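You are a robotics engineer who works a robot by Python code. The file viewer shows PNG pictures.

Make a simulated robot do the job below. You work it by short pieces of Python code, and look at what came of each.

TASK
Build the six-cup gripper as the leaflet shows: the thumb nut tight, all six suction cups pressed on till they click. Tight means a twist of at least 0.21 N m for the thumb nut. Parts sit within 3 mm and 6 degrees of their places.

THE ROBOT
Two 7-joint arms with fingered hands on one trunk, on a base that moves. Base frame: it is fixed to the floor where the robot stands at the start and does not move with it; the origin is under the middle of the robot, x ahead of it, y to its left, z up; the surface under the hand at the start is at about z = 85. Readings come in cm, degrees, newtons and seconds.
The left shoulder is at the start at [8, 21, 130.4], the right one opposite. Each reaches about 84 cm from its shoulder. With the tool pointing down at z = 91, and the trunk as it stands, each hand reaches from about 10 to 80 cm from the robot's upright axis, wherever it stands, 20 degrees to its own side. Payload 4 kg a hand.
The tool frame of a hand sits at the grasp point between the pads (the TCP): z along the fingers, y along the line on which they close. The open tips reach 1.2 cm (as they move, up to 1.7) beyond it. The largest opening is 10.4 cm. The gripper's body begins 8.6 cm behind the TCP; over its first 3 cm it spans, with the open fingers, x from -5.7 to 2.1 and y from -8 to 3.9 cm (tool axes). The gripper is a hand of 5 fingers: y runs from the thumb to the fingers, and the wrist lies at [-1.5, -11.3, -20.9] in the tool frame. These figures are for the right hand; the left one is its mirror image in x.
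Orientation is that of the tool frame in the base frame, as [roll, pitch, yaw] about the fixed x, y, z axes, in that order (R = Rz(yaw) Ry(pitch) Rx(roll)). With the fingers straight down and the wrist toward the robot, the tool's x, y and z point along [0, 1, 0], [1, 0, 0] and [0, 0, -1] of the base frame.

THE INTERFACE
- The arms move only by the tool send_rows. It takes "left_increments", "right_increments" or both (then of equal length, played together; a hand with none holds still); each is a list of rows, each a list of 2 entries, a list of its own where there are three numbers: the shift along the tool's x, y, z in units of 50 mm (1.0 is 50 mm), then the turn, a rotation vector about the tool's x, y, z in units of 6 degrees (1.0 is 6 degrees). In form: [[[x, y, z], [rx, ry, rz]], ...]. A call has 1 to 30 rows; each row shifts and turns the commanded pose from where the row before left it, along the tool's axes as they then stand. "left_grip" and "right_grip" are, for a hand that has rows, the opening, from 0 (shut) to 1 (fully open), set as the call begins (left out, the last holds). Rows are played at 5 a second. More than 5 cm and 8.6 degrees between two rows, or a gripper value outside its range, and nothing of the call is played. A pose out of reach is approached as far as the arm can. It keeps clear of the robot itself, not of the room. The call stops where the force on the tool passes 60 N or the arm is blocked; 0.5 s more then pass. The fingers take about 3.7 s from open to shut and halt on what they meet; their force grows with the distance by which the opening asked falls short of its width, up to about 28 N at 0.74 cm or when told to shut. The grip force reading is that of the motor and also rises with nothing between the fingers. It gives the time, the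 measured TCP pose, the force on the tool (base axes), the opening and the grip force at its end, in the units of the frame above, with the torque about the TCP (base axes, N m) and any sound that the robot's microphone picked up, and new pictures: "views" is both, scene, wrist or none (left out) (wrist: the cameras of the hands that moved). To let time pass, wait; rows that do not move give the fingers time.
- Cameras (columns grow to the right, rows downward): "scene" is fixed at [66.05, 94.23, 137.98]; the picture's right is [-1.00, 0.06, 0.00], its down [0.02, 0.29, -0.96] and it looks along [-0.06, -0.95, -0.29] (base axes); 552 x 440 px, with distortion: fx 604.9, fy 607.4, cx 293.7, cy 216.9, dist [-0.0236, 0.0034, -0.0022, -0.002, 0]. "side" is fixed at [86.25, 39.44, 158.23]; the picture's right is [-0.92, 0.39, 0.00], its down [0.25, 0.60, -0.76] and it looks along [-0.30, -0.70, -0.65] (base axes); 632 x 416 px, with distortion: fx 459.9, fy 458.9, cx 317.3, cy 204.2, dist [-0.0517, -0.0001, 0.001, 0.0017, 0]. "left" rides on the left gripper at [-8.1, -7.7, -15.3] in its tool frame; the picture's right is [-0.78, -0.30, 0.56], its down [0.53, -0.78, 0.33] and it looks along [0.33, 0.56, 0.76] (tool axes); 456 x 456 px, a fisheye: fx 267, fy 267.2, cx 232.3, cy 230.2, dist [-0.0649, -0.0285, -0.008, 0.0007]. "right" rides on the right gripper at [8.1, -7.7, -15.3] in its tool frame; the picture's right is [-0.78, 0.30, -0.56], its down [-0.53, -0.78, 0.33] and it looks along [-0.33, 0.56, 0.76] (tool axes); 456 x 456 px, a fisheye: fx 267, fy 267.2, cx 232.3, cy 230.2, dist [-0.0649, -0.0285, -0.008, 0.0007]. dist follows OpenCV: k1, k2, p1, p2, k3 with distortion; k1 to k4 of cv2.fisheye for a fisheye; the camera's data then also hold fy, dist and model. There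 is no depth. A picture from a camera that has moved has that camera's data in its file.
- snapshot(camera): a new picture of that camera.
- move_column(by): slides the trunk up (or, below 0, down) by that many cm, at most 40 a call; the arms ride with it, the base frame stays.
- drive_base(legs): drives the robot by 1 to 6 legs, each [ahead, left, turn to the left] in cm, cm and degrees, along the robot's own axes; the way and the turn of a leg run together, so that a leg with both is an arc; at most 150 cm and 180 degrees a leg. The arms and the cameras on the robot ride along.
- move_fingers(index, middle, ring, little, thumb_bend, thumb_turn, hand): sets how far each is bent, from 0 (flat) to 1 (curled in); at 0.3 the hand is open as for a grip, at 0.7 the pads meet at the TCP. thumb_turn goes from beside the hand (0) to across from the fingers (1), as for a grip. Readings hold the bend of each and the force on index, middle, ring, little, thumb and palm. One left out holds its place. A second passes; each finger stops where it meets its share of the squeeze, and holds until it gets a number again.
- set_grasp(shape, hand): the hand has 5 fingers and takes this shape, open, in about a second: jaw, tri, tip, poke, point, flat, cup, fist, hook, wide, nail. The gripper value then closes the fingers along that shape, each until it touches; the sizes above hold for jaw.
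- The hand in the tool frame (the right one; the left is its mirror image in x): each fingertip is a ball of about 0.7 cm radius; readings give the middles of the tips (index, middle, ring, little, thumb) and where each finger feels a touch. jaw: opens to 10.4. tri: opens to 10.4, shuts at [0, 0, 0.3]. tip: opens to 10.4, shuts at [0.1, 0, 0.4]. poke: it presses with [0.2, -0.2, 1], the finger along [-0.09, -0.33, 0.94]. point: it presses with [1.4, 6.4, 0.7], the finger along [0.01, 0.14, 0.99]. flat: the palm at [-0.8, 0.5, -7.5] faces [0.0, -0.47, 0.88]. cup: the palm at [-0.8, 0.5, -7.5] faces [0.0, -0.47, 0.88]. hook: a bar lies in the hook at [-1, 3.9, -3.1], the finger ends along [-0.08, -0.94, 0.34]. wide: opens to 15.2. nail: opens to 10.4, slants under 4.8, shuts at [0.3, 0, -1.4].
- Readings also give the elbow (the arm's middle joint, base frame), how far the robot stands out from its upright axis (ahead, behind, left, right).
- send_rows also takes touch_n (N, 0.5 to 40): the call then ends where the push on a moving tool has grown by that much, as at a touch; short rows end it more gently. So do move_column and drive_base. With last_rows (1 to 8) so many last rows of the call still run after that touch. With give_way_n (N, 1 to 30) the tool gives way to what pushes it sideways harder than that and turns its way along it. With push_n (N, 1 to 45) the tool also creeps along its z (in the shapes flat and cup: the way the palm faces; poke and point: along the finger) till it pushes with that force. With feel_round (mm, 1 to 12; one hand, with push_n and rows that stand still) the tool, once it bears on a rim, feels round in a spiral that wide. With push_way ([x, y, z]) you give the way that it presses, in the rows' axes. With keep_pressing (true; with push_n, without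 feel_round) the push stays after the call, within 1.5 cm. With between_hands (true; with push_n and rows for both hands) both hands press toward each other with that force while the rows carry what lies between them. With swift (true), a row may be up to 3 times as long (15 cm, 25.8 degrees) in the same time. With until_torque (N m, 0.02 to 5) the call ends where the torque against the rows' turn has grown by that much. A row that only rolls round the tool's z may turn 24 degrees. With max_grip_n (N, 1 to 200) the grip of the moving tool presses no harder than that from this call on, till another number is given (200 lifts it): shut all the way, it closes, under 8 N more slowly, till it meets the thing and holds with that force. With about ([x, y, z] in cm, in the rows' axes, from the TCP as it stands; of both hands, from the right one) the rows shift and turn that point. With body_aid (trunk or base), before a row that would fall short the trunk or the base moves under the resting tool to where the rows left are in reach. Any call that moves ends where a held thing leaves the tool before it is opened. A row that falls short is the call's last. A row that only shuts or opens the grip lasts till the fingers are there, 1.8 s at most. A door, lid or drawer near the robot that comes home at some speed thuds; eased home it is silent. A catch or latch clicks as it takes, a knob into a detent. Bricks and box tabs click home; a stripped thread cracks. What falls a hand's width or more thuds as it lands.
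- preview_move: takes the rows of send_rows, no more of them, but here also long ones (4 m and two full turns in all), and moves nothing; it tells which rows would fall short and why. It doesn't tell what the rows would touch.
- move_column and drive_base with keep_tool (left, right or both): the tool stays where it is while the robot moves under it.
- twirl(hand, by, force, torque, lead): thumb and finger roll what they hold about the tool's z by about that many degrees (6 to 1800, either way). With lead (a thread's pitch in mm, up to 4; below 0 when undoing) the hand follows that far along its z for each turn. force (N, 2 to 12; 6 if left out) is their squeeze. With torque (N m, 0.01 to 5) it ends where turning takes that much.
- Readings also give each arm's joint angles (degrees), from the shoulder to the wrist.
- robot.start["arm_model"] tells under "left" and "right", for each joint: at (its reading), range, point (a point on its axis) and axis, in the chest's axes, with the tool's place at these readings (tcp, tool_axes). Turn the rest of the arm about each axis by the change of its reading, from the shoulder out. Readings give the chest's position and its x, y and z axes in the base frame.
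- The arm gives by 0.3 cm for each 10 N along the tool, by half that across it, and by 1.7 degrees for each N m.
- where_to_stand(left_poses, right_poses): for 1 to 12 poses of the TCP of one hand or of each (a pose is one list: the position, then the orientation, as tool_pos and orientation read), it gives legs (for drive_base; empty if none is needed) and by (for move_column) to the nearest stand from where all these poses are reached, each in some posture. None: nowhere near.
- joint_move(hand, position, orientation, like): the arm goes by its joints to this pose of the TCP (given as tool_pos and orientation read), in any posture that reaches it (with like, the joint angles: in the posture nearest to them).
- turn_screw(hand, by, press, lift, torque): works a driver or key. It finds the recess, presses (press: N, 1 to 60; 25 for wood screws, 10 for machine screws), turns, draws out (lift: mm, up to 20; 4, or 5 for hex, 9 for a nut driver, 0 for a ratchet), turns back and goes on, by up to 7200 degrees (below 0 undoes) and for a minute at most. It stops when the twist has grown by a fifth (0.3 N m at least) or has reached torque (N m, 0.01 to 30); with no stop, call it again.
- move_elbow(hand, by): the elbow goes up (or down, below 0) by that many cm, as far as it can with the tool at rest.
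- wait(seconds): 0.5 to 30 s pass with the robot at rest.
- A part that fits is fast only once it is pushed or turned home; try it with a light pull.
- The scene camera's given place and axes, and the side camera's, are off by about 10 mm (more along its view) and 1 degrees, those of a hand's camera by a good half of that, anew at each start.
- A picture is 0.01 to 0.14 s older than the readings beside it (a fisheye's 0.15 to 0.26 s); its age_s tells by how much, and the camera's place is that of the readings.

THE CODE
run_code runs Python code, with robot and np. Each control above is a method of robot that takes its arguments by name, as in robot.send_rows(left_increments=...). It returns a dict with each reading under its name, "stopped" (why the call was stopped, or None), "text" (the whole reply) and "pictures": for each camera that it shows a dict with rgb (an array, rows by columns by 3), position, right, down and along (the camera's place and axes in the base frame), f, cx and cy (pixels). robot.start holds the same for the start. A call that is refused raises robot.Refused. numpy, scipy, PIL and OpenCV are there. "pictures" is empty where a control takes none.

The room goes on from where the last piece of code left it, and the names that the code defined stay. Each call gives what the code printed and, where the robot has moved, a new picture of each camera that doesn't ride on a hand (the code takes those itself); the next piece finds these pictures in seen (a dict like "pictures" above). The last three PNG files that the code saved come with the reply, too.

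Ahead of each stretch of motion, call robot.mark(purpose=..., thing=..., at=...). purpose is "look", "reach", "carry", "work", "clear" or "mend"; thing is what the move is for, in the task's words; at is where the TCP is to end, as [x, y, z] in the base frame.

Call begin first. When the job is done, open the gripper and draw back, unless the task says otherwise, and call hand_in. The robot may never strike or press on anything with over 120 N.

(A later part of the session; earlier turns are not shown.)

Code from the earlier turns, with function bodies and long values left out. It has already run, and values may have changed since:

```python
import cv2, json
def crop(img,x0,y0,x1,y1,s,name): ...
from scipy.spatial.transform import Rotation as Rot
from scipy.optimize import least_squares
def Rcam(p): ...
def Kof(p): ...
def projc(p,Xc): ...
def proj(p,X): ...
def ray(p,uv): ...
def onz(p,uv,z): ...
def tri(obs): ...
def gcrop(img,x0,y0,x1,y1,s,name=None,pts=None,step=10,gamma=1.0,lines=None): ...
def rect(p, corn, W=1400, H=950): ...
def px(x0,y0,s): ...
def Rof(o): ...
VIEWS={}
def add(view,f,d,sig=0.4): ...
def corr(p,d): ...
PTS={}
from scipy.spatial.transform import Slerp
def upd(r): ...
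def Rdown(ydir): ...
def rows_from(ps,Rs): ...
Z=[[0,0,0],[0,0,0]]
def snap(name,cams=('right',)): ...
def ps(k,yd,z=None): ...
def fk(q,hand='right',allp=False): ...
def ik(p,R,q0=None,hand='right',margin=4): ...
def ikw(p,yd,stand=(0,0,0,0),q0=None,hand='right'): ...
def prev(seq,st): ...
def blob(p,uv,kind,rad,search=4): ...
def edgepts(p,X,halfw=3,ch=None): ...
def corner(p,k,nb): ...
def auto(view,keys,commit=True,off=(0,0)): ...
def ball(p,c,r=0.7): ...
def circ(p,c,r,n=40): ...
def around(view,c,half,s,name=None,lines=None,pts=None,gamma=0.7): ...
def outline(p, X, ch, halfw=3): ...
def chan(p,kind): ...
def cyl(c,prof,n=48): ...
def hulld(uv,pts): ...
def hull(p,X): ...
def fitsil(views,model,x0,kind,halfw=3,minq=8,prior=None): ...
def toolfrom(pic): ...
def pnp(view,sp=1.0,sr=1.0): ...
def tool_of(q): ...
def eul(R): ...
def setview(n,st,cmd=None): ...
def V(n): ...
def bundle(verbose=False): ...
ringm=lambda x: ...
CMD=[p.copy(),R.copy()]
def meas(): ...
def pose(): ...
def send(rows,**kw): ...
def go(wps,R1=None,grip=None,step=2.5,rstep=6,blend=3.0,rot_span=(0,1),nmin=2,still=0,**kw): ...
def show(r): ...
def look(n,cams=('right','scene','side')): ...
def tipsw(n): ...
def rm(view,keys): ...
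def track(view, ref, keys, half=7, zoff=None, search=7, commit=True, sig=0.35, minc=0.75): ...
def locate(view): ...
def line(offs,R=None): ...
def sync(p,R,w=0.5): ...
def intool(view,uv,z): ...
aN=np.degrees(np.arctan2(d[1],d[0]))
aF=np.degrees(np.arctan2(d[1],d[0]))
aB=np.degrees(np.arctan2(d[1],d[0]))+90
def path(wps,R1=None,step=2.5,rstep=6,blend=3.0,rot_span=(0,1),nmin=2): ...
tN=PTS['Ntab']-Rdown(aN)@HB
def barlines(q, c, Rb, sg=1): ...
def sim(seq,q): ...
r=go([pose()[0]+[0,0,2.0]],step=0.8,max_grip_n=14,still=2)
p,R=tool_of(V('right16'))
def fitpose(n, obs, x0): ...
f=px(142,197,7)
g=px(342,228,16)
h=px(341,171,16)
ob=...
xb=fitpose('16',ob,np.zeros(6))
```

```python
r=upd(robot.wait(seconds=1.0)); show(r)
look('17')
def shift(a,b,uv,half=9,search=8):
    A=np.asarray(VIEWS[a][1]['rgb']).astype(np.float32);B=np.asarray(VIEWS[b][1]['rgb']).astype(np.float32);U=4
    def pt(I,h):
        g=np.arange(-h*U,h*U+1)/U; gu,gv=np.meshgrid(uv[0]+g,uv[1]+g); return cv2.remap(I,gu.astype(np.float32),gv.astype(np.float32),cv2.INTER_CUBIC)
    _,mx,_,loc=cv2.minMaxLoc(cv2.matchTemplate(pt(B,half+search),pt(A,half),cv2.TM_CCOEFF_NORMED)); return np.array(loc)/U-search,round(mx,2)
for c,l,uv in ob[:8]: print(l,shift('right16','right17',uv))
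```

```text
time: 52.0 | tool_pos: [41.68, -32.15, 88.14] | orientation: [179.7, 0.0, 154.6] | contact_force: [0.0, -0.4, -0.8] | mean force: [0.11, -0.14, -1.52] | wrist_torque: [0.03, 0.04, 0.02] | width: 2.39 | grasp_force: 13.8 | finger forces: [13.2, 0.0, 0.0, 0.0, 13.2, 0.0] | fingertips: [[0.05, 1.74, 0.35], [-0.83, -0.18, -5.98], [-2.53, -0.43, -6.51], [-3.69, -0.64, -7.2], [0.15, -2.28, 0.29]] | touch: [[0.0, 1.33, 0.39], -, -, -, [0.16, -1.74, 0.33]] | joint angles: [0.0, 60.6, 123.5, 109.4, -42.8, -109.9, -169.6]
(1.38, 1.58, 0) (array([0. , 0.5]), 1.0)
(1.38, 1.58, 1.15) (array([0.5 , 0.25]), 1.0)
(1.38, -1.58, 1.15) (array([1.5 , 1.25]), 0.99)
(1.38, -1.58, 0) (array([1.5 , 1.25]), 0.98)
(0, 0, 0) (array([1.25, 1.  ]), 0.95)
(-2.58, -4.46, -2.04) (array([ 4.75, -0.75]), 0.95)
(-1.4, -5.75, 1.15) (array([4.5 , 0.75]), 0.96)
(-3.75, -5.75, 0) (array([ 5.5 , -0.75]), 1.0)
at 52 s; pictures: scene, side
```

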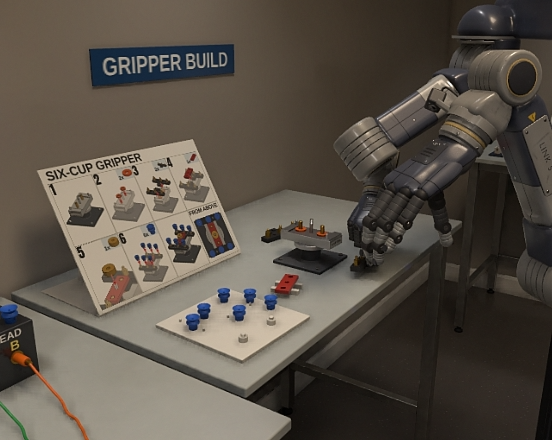

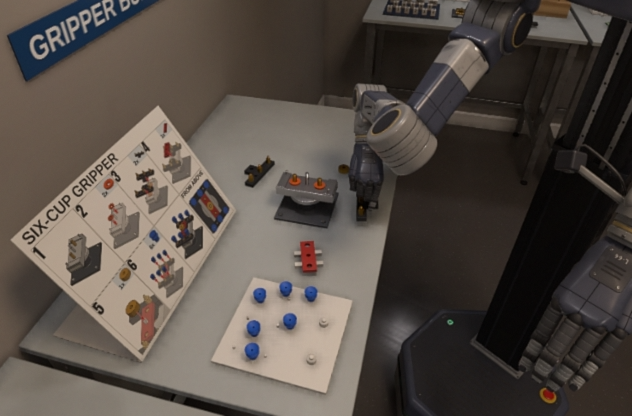

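```python
def refit(n,ref,ob,x0,search=14):
    o2=[]
    for c,l,uv in ob:
        if c!='right': continue
        d,q=shift('right'+ref,'right'+n,uv,search=search)
        if q>.8: o2.append((c,l,uv+d))
    print(len(o2),'points'); return fitpose(n,o2,x0)
x17=refit('17','16',ob,xb)
look('18'); x18=refit('18','16',ob,xb)
```

```text
8 points
pose in tool [ 0.32 -0.21 -0.05  0.07  7.11  1.71] sd [0.04 0.03 0.06 0.77 1.23 0.58] res [ 0.5 -0.1 -0.5  0.  -0.1  0.9 -0.5 -0.6  1.1  0.1 -0.1 -0.1  0.3  0.4
 -0.4 -0.3]
8 points
pose in tool [ 0.32 -0.21 -0.04  0.16  7.23  1.78] sd [0.04 0.03 0.06 0.78 1.27 0.59] res [ 0.6 -0.1 -0.5  0.  -0.1  0.9 -0.5 -0.6  1.1  0.1 -0.1 -0.1  0.5  0.4
 -0.5 -0.3]
at 52 s; pictures: none, as the robot has not moved
```

```python
def toolfor(x,c,Robj):
    Rt=Robj@Rot.from_rotvec(np.radians(x[3:])).as_matrix().T; return np.array(c)-Rt@x[:3],Rt
t,Rt=toolfor(x18,PTS['pF']+[0,0,1.15+1.3],Rdown(aB)); p,R=pose()
w=[p+[2.2,-1.4,9.3],t+[-1.5,1,1.6],t]
rows=path(w,Rt,step=2.0,blend=[4,1.2],rot_span=(0.02,.55))
pv=robot.preview_move(right_increments=rows)['text']; print(len(rows),pv)
if pv.startswith('every'):
    robot.mark(purpose='carry',thing='first black cup bar',at=[57.7,-41.3,93.5])
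    r=send(rows+[Z]); show(r)
    print(look('19')[0],t)
    track('right19','right5',['pN','st','dN','Fd','Ftab','k3','h1','h2','h3','C','D','B'],minc=.85); p,R=locate('right19')
    x19=refit('19','16',ob,xb)
    def objw(n,x):
        p,R=tool_of(V('right'+n)); return p+R@x[:3],R@Rot.from_rotvec(np.radians(x[3:])).as_matrix()
    c,Ro=objw('19',x19); print('hole-post',(c-PTS['pF']).round(2),np.degrees(Rot.from_matrix(Rdown(aB).T@Ro).as_rotvec()).round(1))
    around('right19',p+[-1,0,0],110,6,'b.png',gamma=.5,lines=barlines(V('right19'),c,Ro),pts=proj(V('right19'),np.array(list(PTS.values()))))
    around('side19',p,35,14,'a.png',gamma=.5,lines=barlines(V('side19'),c,Ro))
    around('scene19',p,35,14,'c.png',gamma=.5,lines=barlines(V('scene19'),c,Ro))
```

```text
19 every row is in reach
right fingertips at the last pose, as now bent (base frame): [[58.9, -39.8, 96.3], [57.8, -41.6, 102.6], [58.9, -42.6, 103.4], [59.7, -43.4, 104.2], [56.4, -43.1, 96.3]]
meas-cmd [ 0.01 -0.09 -0.02] [ 0.31 -0.17  0.02]
time: 56.6 | tool_pos: [57.88, -41.22, 96.64] | orientation: [179.6, 7.2, 145.3] | contact_force: [-0.9, 0.2, -1.9] | wrist_torque: [0.01, 0.01, 0.0] | width: 2.43 | grasp_force: 14.0 | finger forces: [13.4, 0.1, 0.1, 0.0, 13.4, 0.0] | fingertips: [[0.05, 1.74, 0.35], [-0.83, -0.18, -5.98], [-2.53, -0.43, -6.51], [-3.69, -0.64, -7.2], [-0.04, -2.28, 0.33]] | touch: [[0.02, 1.41, 0.37], -, -, -, [-0.09, -1.82, 0.23]] | joint angles: [12.9, 76.9, 104.0, 92.1, -49.1, -104.0, -146.3]
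[ 57.85446674 -41.23177647  96.53742685] [ 57.86976481 -41.13121395  96.6604098 ]
pN [0.5 0. ] 0.87; st [1.  0.5] 0.87; dN [ 0.8 -1. ] 0.61; Fd [ 0.2 -0.2] 0.98; Ftab [ 1.  -0.5] 0.92; k3 [0.5 0.5] 0.97; h1 [ 0.2 -0.5] 0.99; h2 [ 0.2 -0.5] 0.99; h3 [ 0.5 -0.5] 0.99; C [ 0.  -0.8] 0.99; D [ 0.2 -0.2] 0.98; B [-0.2 -0.5] 1.0; 
right19 tool [ 57.82 -41.22  96.48] [179.72   7.22 145.08] cost 5.0 minus cmd [-0.05 -0.09 -0.18]
6 points
pose in tool [ 0.38 -0.31 -0.32 -0.43 -0.6   1.03] sd [0.06 0.05 0.11 1.21 1.52 1.09] res [ -0.2  -0.6  -0.1   1.1   1.5  -0.1  -0.1   0.1  -0.3   1.2   0.  -13. ]
hole-post [-0.19 -0.11  2.54] [-0.9 -7.8 -0.5]
right19 crop x0,y0,s 115 169 6
side19 crop x0,y0,s 257 131 14
scene19 crop x0,y0,s 264 176 14
at 57 s; pictures: scene, side, b.png, a.png, c.png
```

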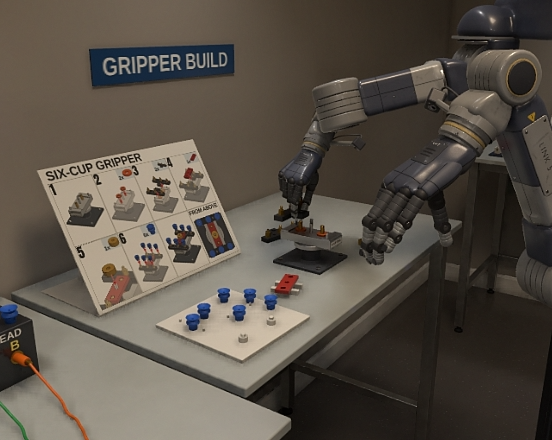

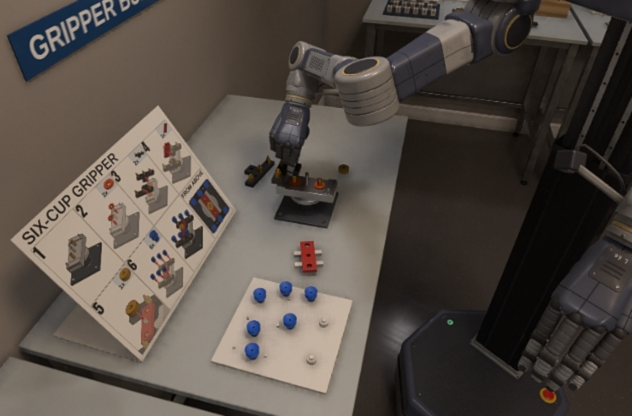

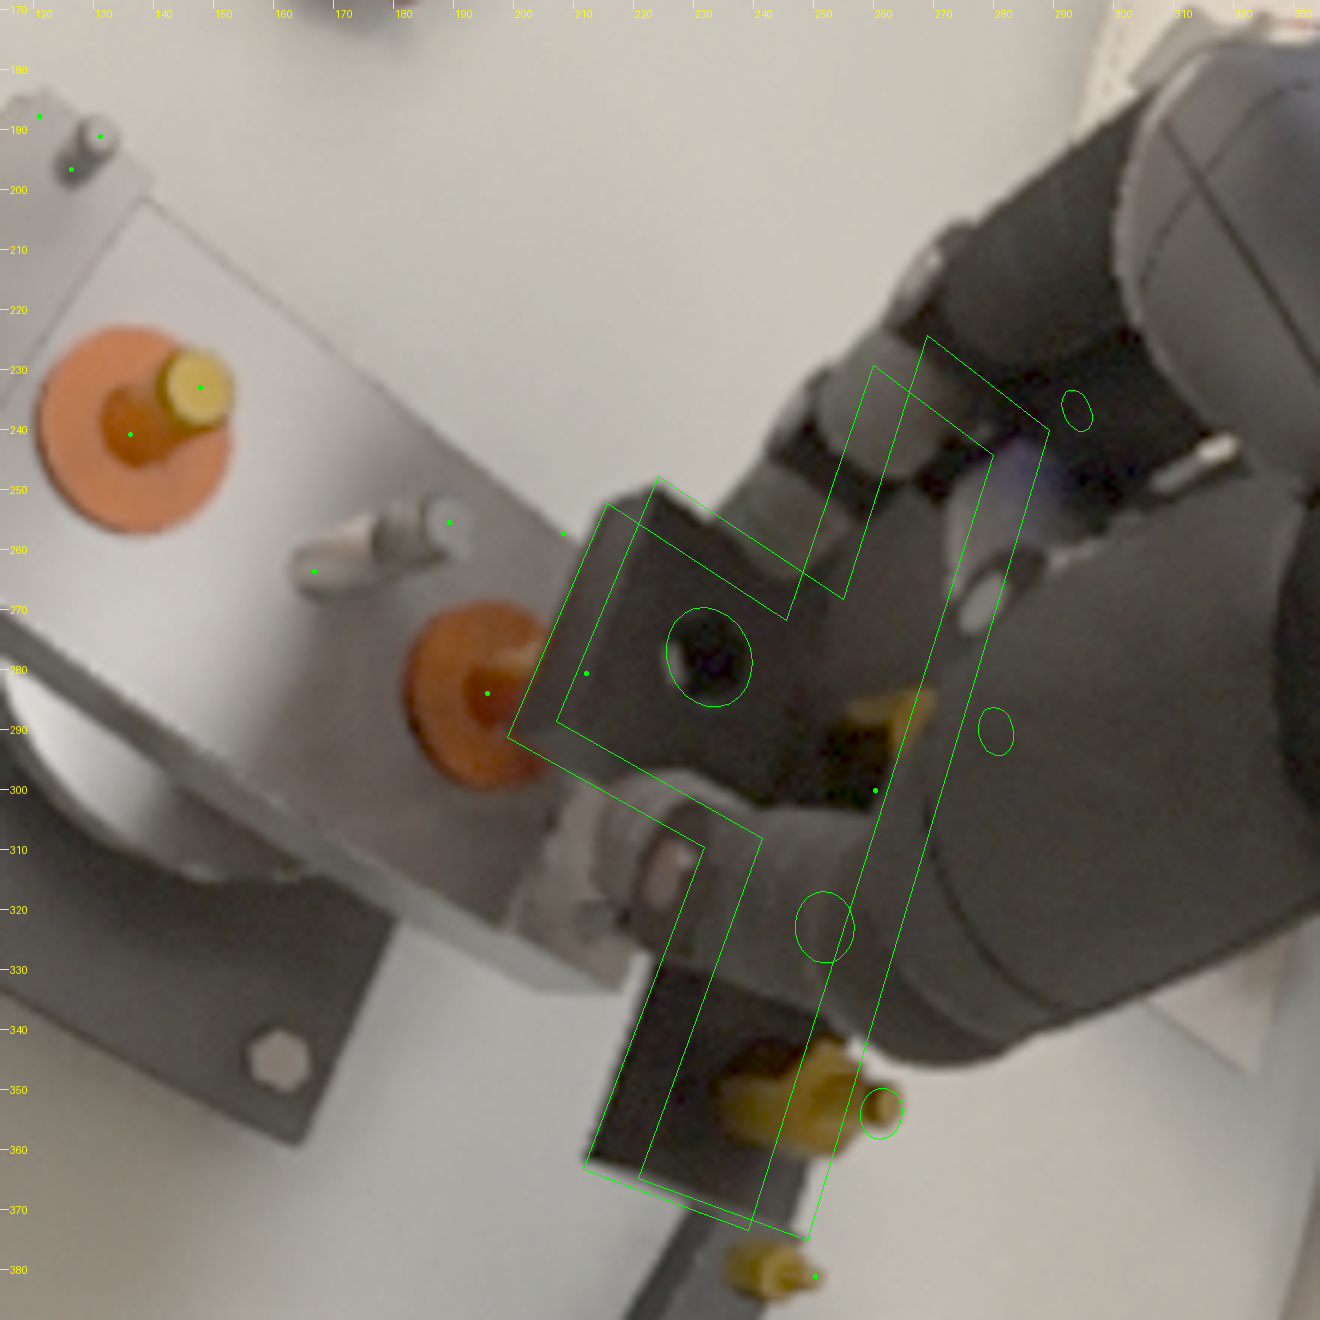

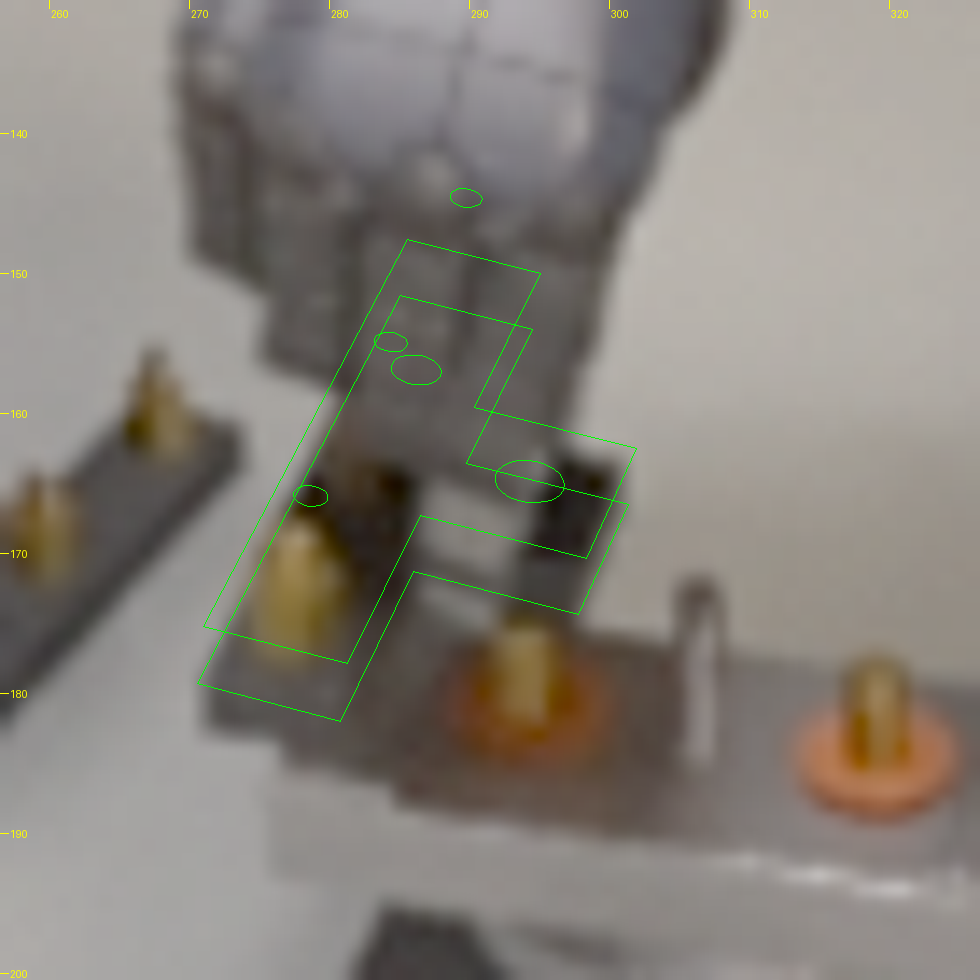

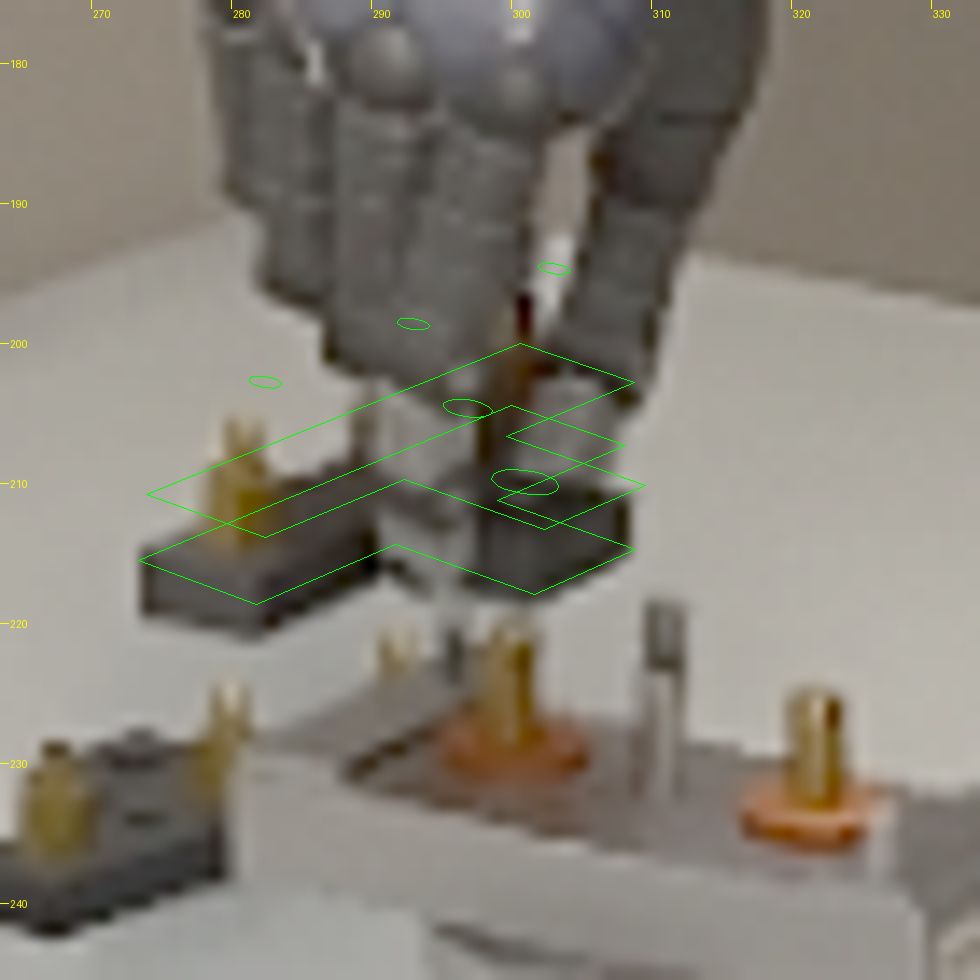

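```python
f=px(115,169,6);g=px(264,176,14);h=px(257,131,14)
ob=[('right',l,f(*u)) for l,u in [((1.38,1.58,0),(656,484)),((1.38,1.58,1.15),(604,504)),((1.38,-1.58,1.15),(508,735)),((0,0,0),(706,660)),((-2.58,-4.46,-2.04),(883,1106)),((-1.4,-5.75,1.15),(583,1162))]]
ob+=[('scene',l,g(*u)) for l,u in [((-2.58,4.47,-2.04),(243,422)),((-3.75,5.77,1.15),(140,616)),((-3.75,5.77,0),(139,550)),((-1.4,5.77,1.15),(254,639)),((1.38,1.58,1.15),(532,601)),((1.38,-1.58,1.15),(632,556))]]
ob+=[('side',l,h(*u)) for l,u in [((-2.58,4.47,-2.04),(298,525)),((-3.75,5.77,1.15),(203,727)),((1.38,-1.58,0),(620,462))]]
x19=fitpose('19',ob,xb)
c,Ro=objw('19',x19); print('hole-post',(c-PTS['pF']).round(2),np.degrees(Rot.from_matrix(Rdown(aB).T@Ro).as_rotvec()).round(1))
PTS['dF']=PTS['pF']+Rdown(aB)@[-2.59,-2.2,.82]
p,R=tool_of(V('right19'))
around('right19',p+[-1,0,0],110,6,'b.png',gamma=.5,lines=barlines(V('right19'),c,Ro),pts=proj(V('right19'),np.array(list(PTS.values()))))
around('scene19',p,35,14,'c.png',gamma=.5,lines=barlines(V('scene19'),c,Ro),pts=proj(V('scene19'),np.array([PTS[k] for k in('dF','pF','st','pN')])))
```

```text
pose in tool [ 0.27 -0.21 -0.01  0.57  5.17 -0.26] sd [0.03 0.02 0.04 0.72 0.91 0.63] res [ 0.3 -0.2 -0.7  0.3  0.2  0.2 -0.2 -0.   0.2  0.1 -0.2 -0.3  0.1 -0.2
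 -0.2 -0.4 -0.1 -0.4  0.1 -0.   0.1  0.3 -0.1  0.  -0.4  0.5 -0.1  0.1
  0.2 -0.3]
hole-post [-0.   -0.12  2.24] [ 0.3 -2.1 -1.8]
right19 crop x0,y0,s 115 169 6
scene19 crop x0,y0,s 264 176 14
at 57 s; pictures: b.png, c.png
```

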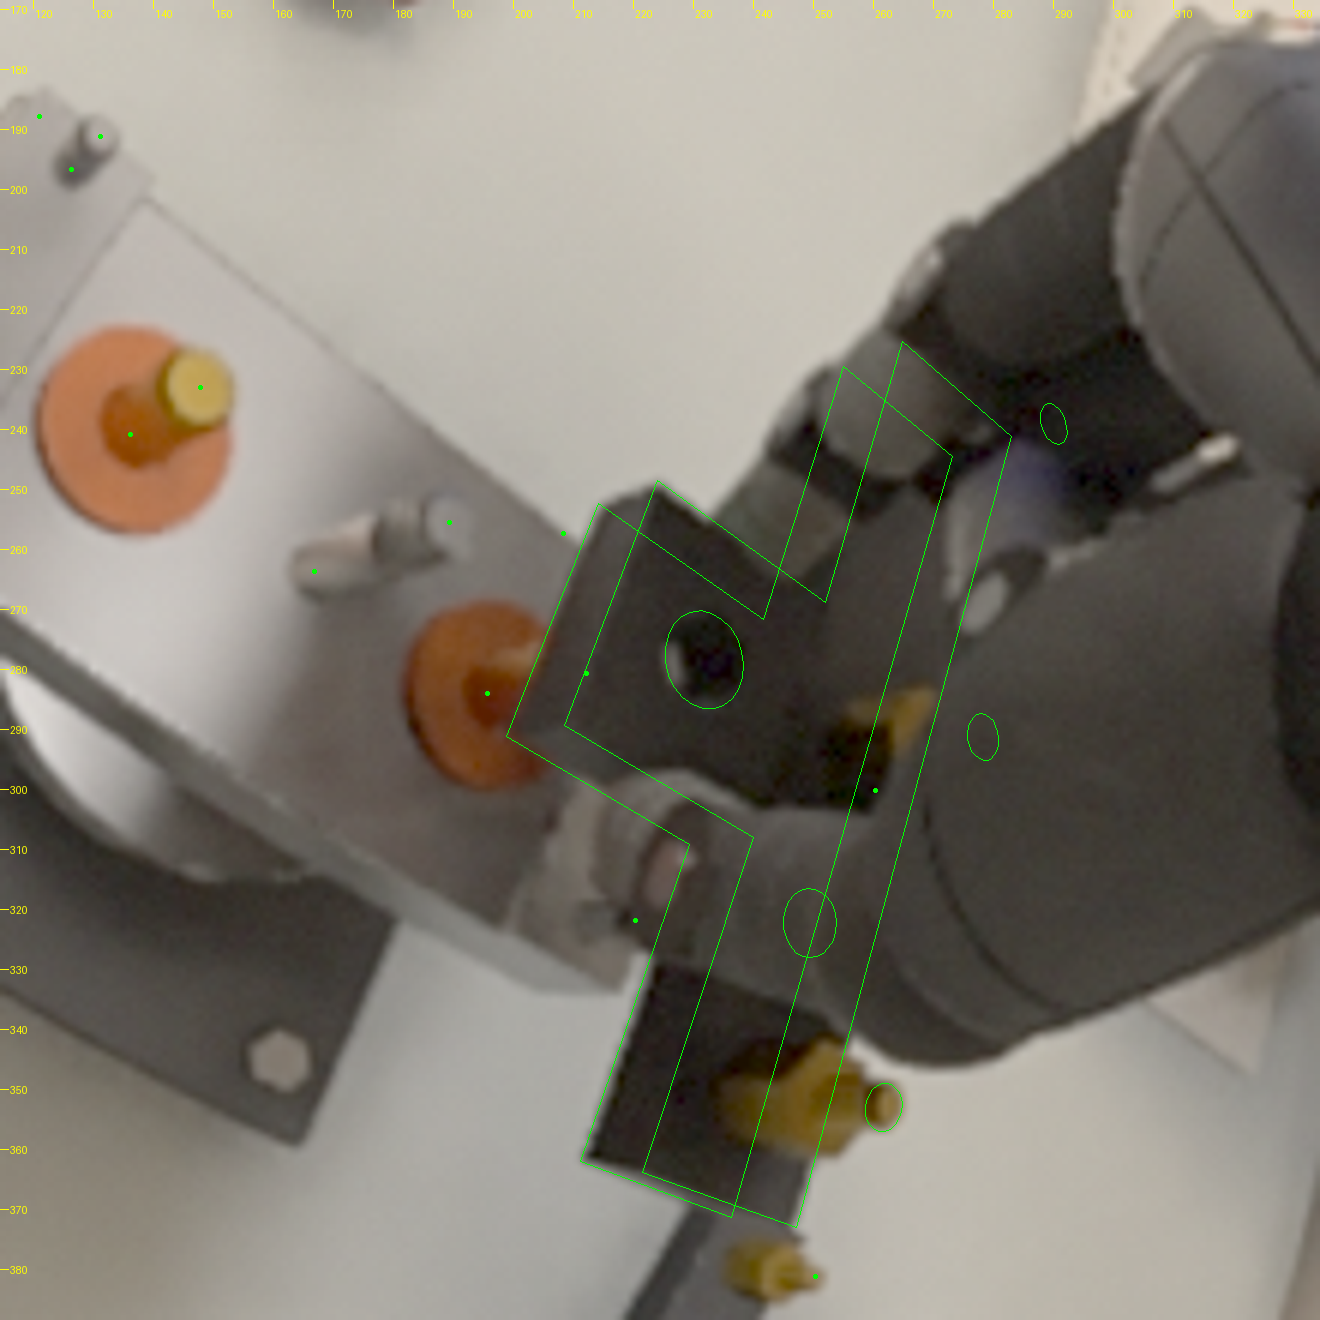

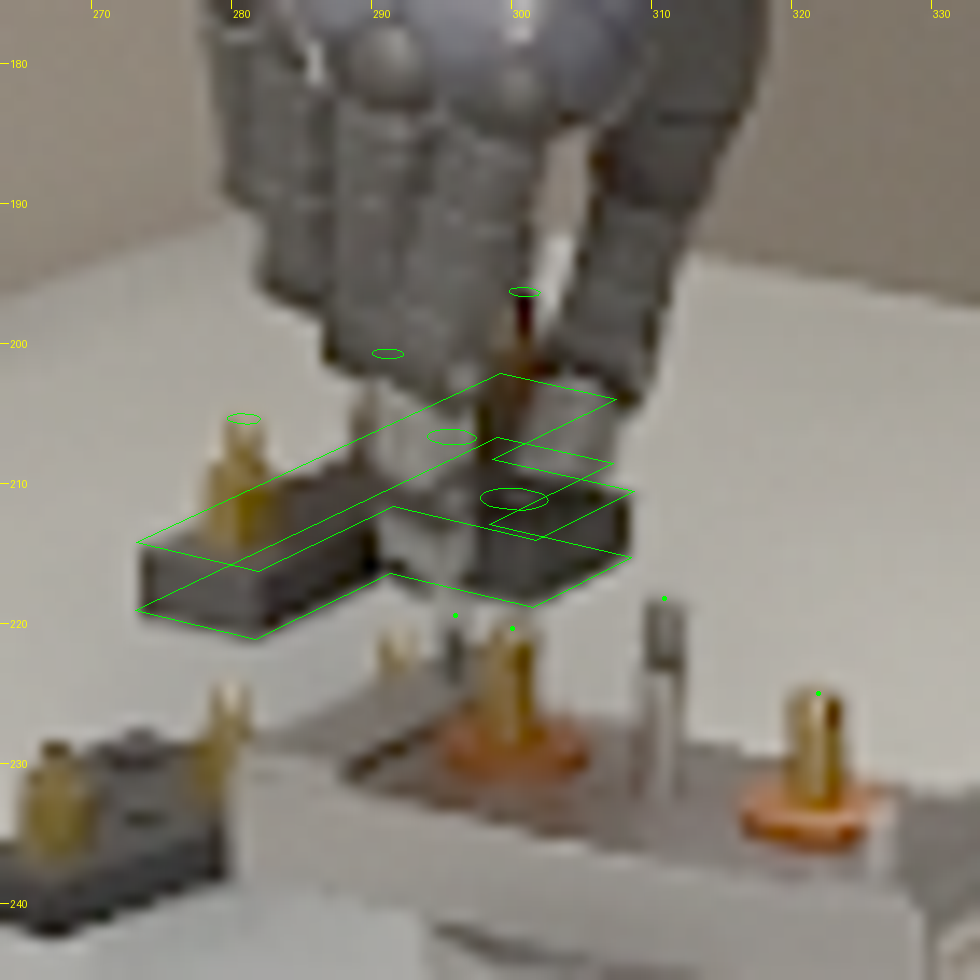

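```python
CMD[0]=CMD[0]+[-.04,-.07,-.15]; CMD[1]=Rot.from_matrix([CMD[1],R]).mean().as_matrix()
xu=x19+[0.01,0,0,-.3,.4,.4]
t,Rt=toolfor(xu,PTS['pF']+[0,0,1.15],Rdown(aB))
def descend(t,Rt,hs,nal=2):
    p0,R0=pose(); S=Slerp([0,1],Rot.from_matrix([R0,Rt])); ps_=[];Rs=[]
    for i,h in enumerate(hs):
        s=min(1,(i+1)/nal); ps_.append(np.r_[p0[:2]+(t[:2]-p0[:2])*s,t[2]+h]); Rs.append(S(s).as_matrix())
    return rows_from(ps_,Rs)
hs=[.85,.55,.3,.15,0,-.15,-.3,-.5,-.65,-.8,-.95,-1.1,-1.3,-1.5,-1.65,-1.8,-1.9,-2.0,-2.1]
r=send(descend(t,Rt,hs),touch_n=4); show(r)
print(look('20')[0],t)
track('right20','right19',['pN','st','dN','Ftab','k3','h1','h2','h3','C','D','B'],minc=.85); p,R=locate('right20')
cF=PTS['pF']+[0,0,-.72]
around('right20',p+[-1,0,0],110,6,'b.png',gamma=.5,lines=barlines(V('right20'),cF,Rdown(aB)))
around('scene20',p,35,14,'c.png',gamma=.5,lines=barlines(V('scene20'),cF,Rdown(aB)))
```

```text
meas-cmd [ 0.07 -0.09  0.28] [ 0.31 -0.14  0.06]
time: 60.7 | tool_pos: [57.9, -41.2, 93.56] | orientation: [179.4, 5.5, 143.7] | contact_force: [-0.8, -1.7, 1.9] | wrist_torque: [0.06, 0.02, 0.01] | width: 2.47 | grasp_force: 14.1 | finger forces: [12.5, 0.0, 0.1, 0.0, 13.9, 0.0] | fingertips: [[0.05, 1.74, 0.35], [-0.83, -0.18, -5.98], [-2.53, -0.43, -6.51], [-3.69, -0.64, -7.2], [-0.08, -2.29, 0.28]] | touch: [[-0.01, 1.38, 0.36], -, -, -, [-0.13, -1.76, 0.3]] | joint angles: [14.0, 74.4, 107.4, 88.5, -47.3, -100.2, -145.2]
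[ 57.86538497 -41.1884911   93.50578769] [ 57.83377118 -41.11292543  95.38270348]
pN [0.5 1.5] 0.96; st [ 7. -7.] 0.58; dN [0.  1.8] 0.98; Ftab [0.8 0.2] 0.89; k3 [0.5 1.5] 0.99; h1 [-0.2  0.2] 0.99; h2 [0.2 0.5] 0.98; h3 [0.  0.5] 0.99; C [-0.2  0.2] 0.99; D [0.  0.2] 0.98; B [-0.5  0. ] 1.0; 
right20 tool [ 57.85 -41.1   93.5 ] [179.46   5.6  143.52] cost 2.8 minus cmd [0.01 0.01 0.21]
right20 crop x0,y0,s 115 169 6
scene20 crop x0,y0,s 264 188 14
at 61 s; pictures: scene, side, b.png, c.png
```

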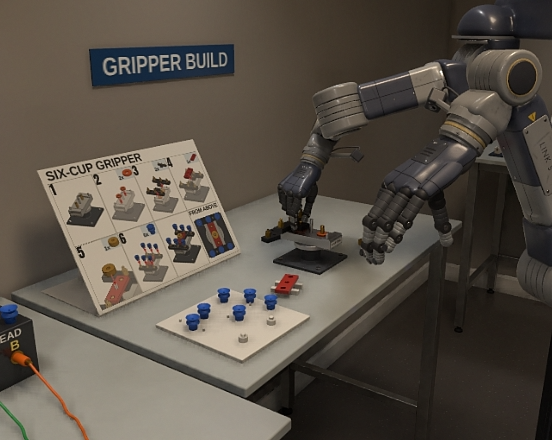

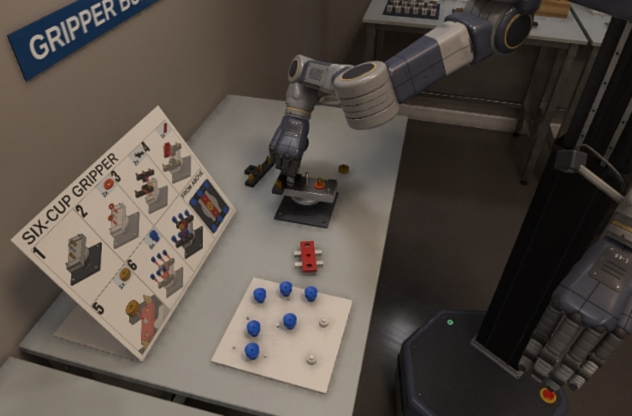

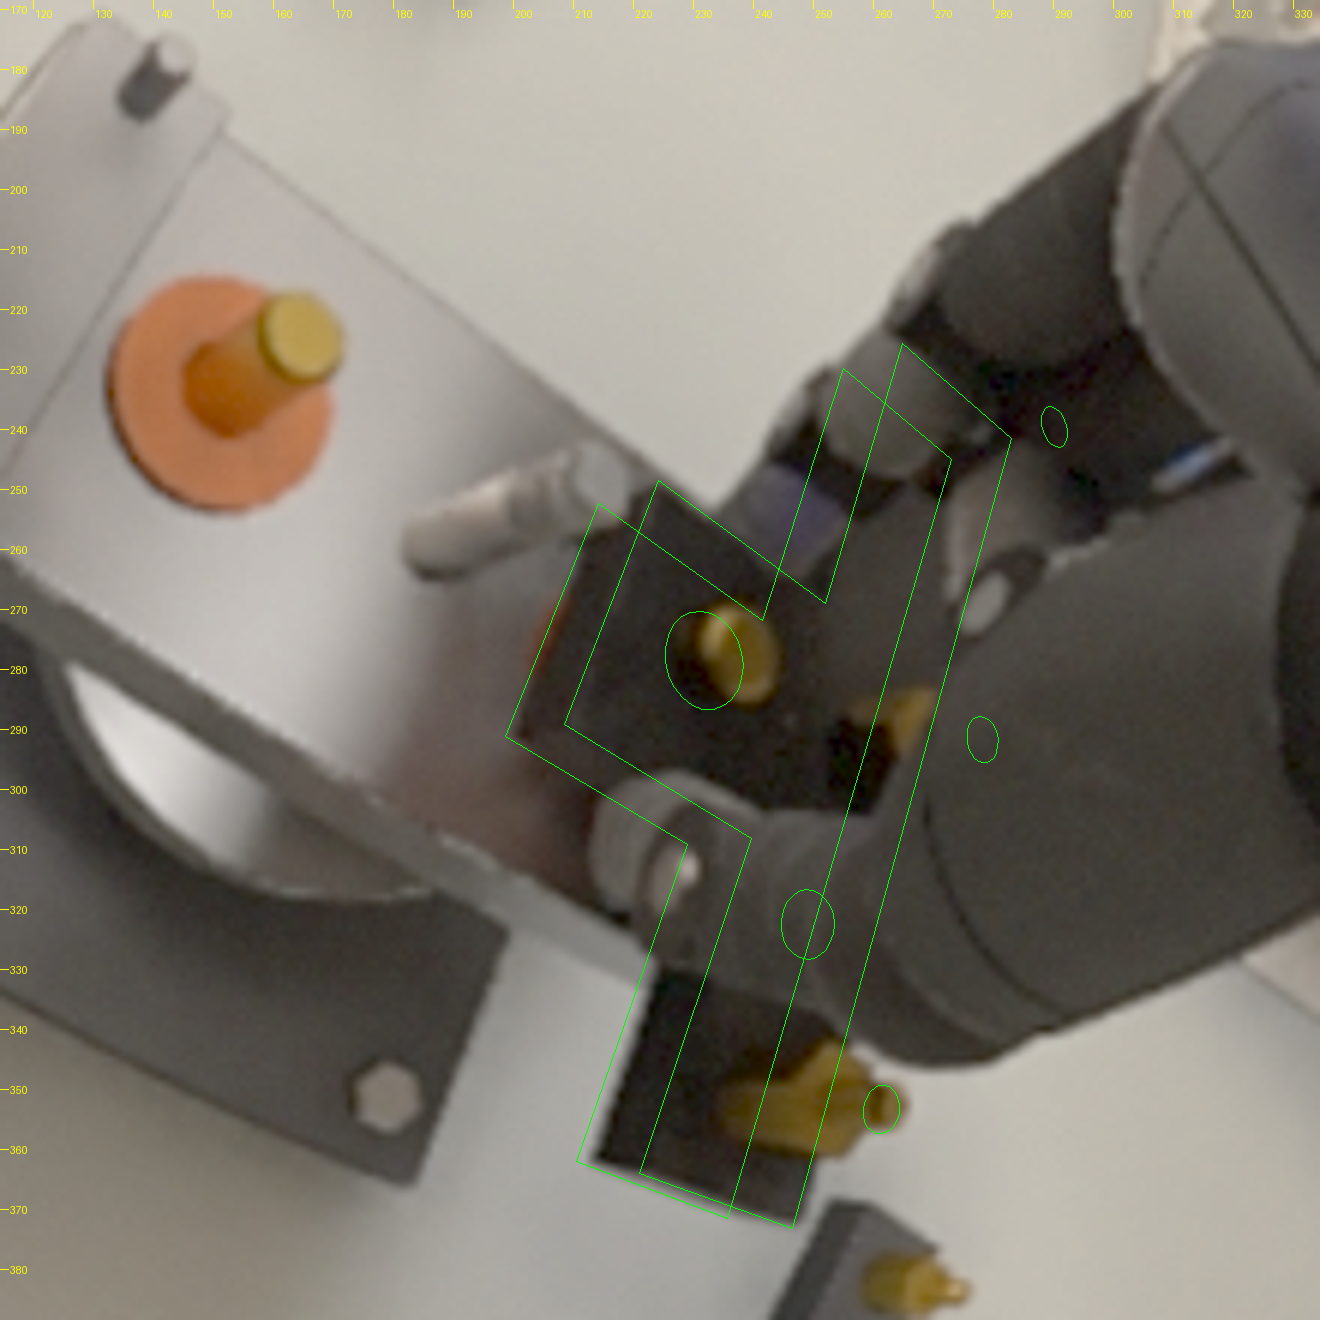

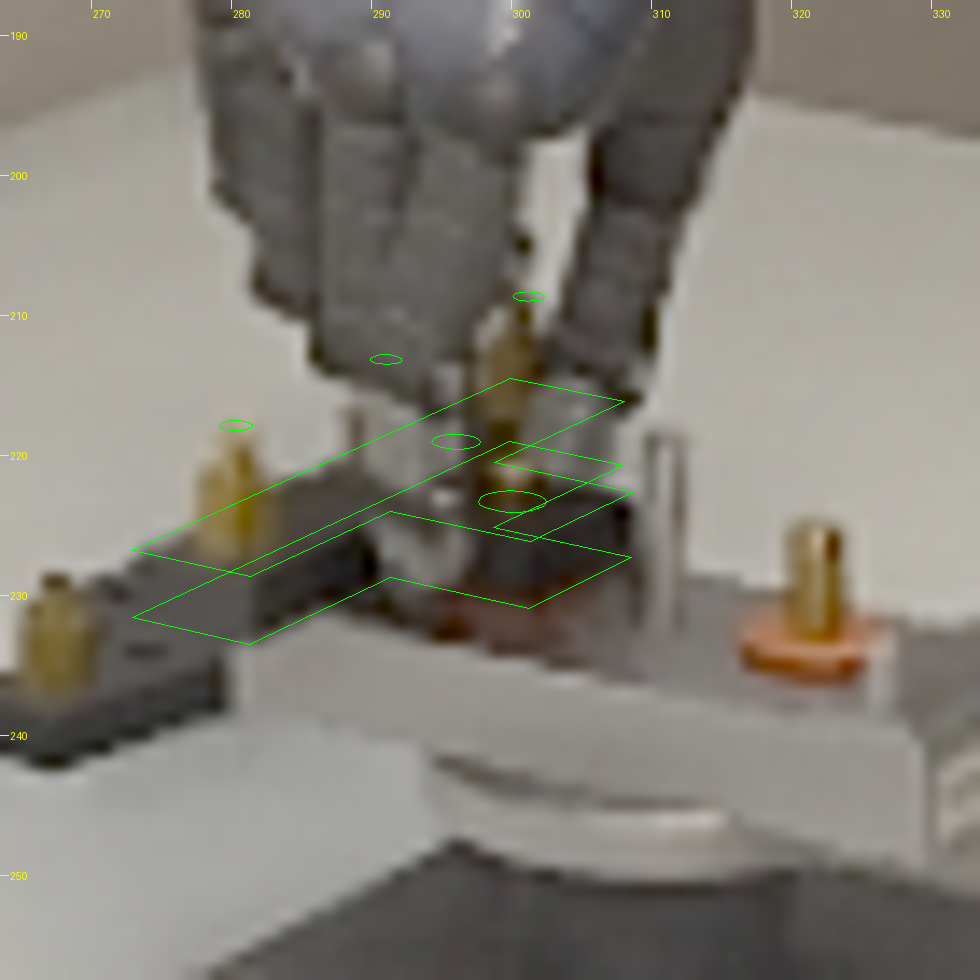

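```python
CMD[0]=CMD[0]+[0,0,.12]
robot.mark(purpose='clear',thing='first black cup bar',at=(pose()[0]+[0,0,4.5]).round(1).tolist())
r=send([Z],right_grip=0.43); show(r)
p,R=pose(); HB=np.array([-0.3,-0.15,0.1]); RF=Rdown(aF); tF=PTS['Ftab']-RF@HB
robot.mark(purpose='reach',thing='second black cup bar',at=tF.round(1).tolist())
r=go([p+[0,0,5],tF+[0,0,10.5],tF+[0,0,2.0]],RF,step=2.6,blend=[2.2,4],rot_span=(.1,.8),still=1); show(r)
print(look('21')[0],tF)
track('right21','right5',['Ftab','Fd','k3','C','B'],minc=.8);track('right21','right11',['nut'],minc=.8); p,R=locate('right21')
gcrop(V('right21')['rgb'],0,0,456,456,3,'a.png',step=50,pts=proj(V('right21'),np.array(list(PTS.values()))),gamma=.7,lines=barlines(V('right21'),cF,Rdown(aB)))
around('right21',PTS['Ftab']+[-1,1,0],85,8,'b.png',lines=barlines(V('right21'),PTS['Ftab'],RF,-1),gamma=.5)
around('scene21',PTS['st'],40,14,'c.png')
```

```text
meas-cmd [0.12 0.03 0.03] [ 0.23 -0.08  0.15]
time: 62.2 | tool_pos: [57.95, -41.08, 93.43] | orientation: [179.5, 5.5, 143.8] | contact_force: [-0.5, 0.0, -0.3] | mean force: [-0.39, -0.71, 0.79] | wrist_torque: [0.0, 0.01, 0.02] | width: 4.41 | grasp_force: 0.0 | finger forces: [0.0, 0.1, 0.1, 0.0, 0.1, 0.1] | fingertips: [[0.03, 3.0, 0.32], [-0.9, -0.41, -4.79], [-2.49, -0.72, -5.63], [-3.67, -0.77, -6.21], [0.06, -3.1, 0.3]] | joint angles: [13.9, 74.2, 107.5, 88.4, -47.2, -100.0, -145.2]
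meas-cmd [-0.2  -0.15  0.02] [ 0.14 -0.15 -0.08]
time: 65.9 | tool_pos: [63.22, -58.01, 88.22] | orientation: [179.8, 0.0, 132.6] | contact_force: [0.2, -0.2, -0.4] | wrist_torque: [0.02, -0.03, 0.02] | width: 4.41 | grasp_force: 0.1 | finger forces: [0.0, 0.0, 0.0, 0.0, 0.0, 0.1] | fingertips: [[0.03, 3.0, 0.32], [-0.9, -0.41, -4.79], [-2.56, -0.7, -5.47], [-3.67, -0.77, -6.21], [0.06, -3.1, 0.3]] | joint angles: [54.0, 69.7, 98.9, 30.7, -51.8, -84.0, -118.9]
[ 63.21776265 -57.98903091  88.11512738] [ 63.41608249 -57.86117596  86.1995124 ]
Ftab [-2.  -1.2] 0.68; Fd [-2.2  1. ] 0.96; 

right21 tool [ 63.36 -57.98  88.22] [179.79  -0.01 132.54] cost 1.3 minus cmd [-0.05 -0.12  0.02]
right21 crop x0,y0,s 122 192 8
scene21 crop x0,y0,s 271 178 14
at 66 s; pictures: scene, side, a.png, b.png, c.png
```

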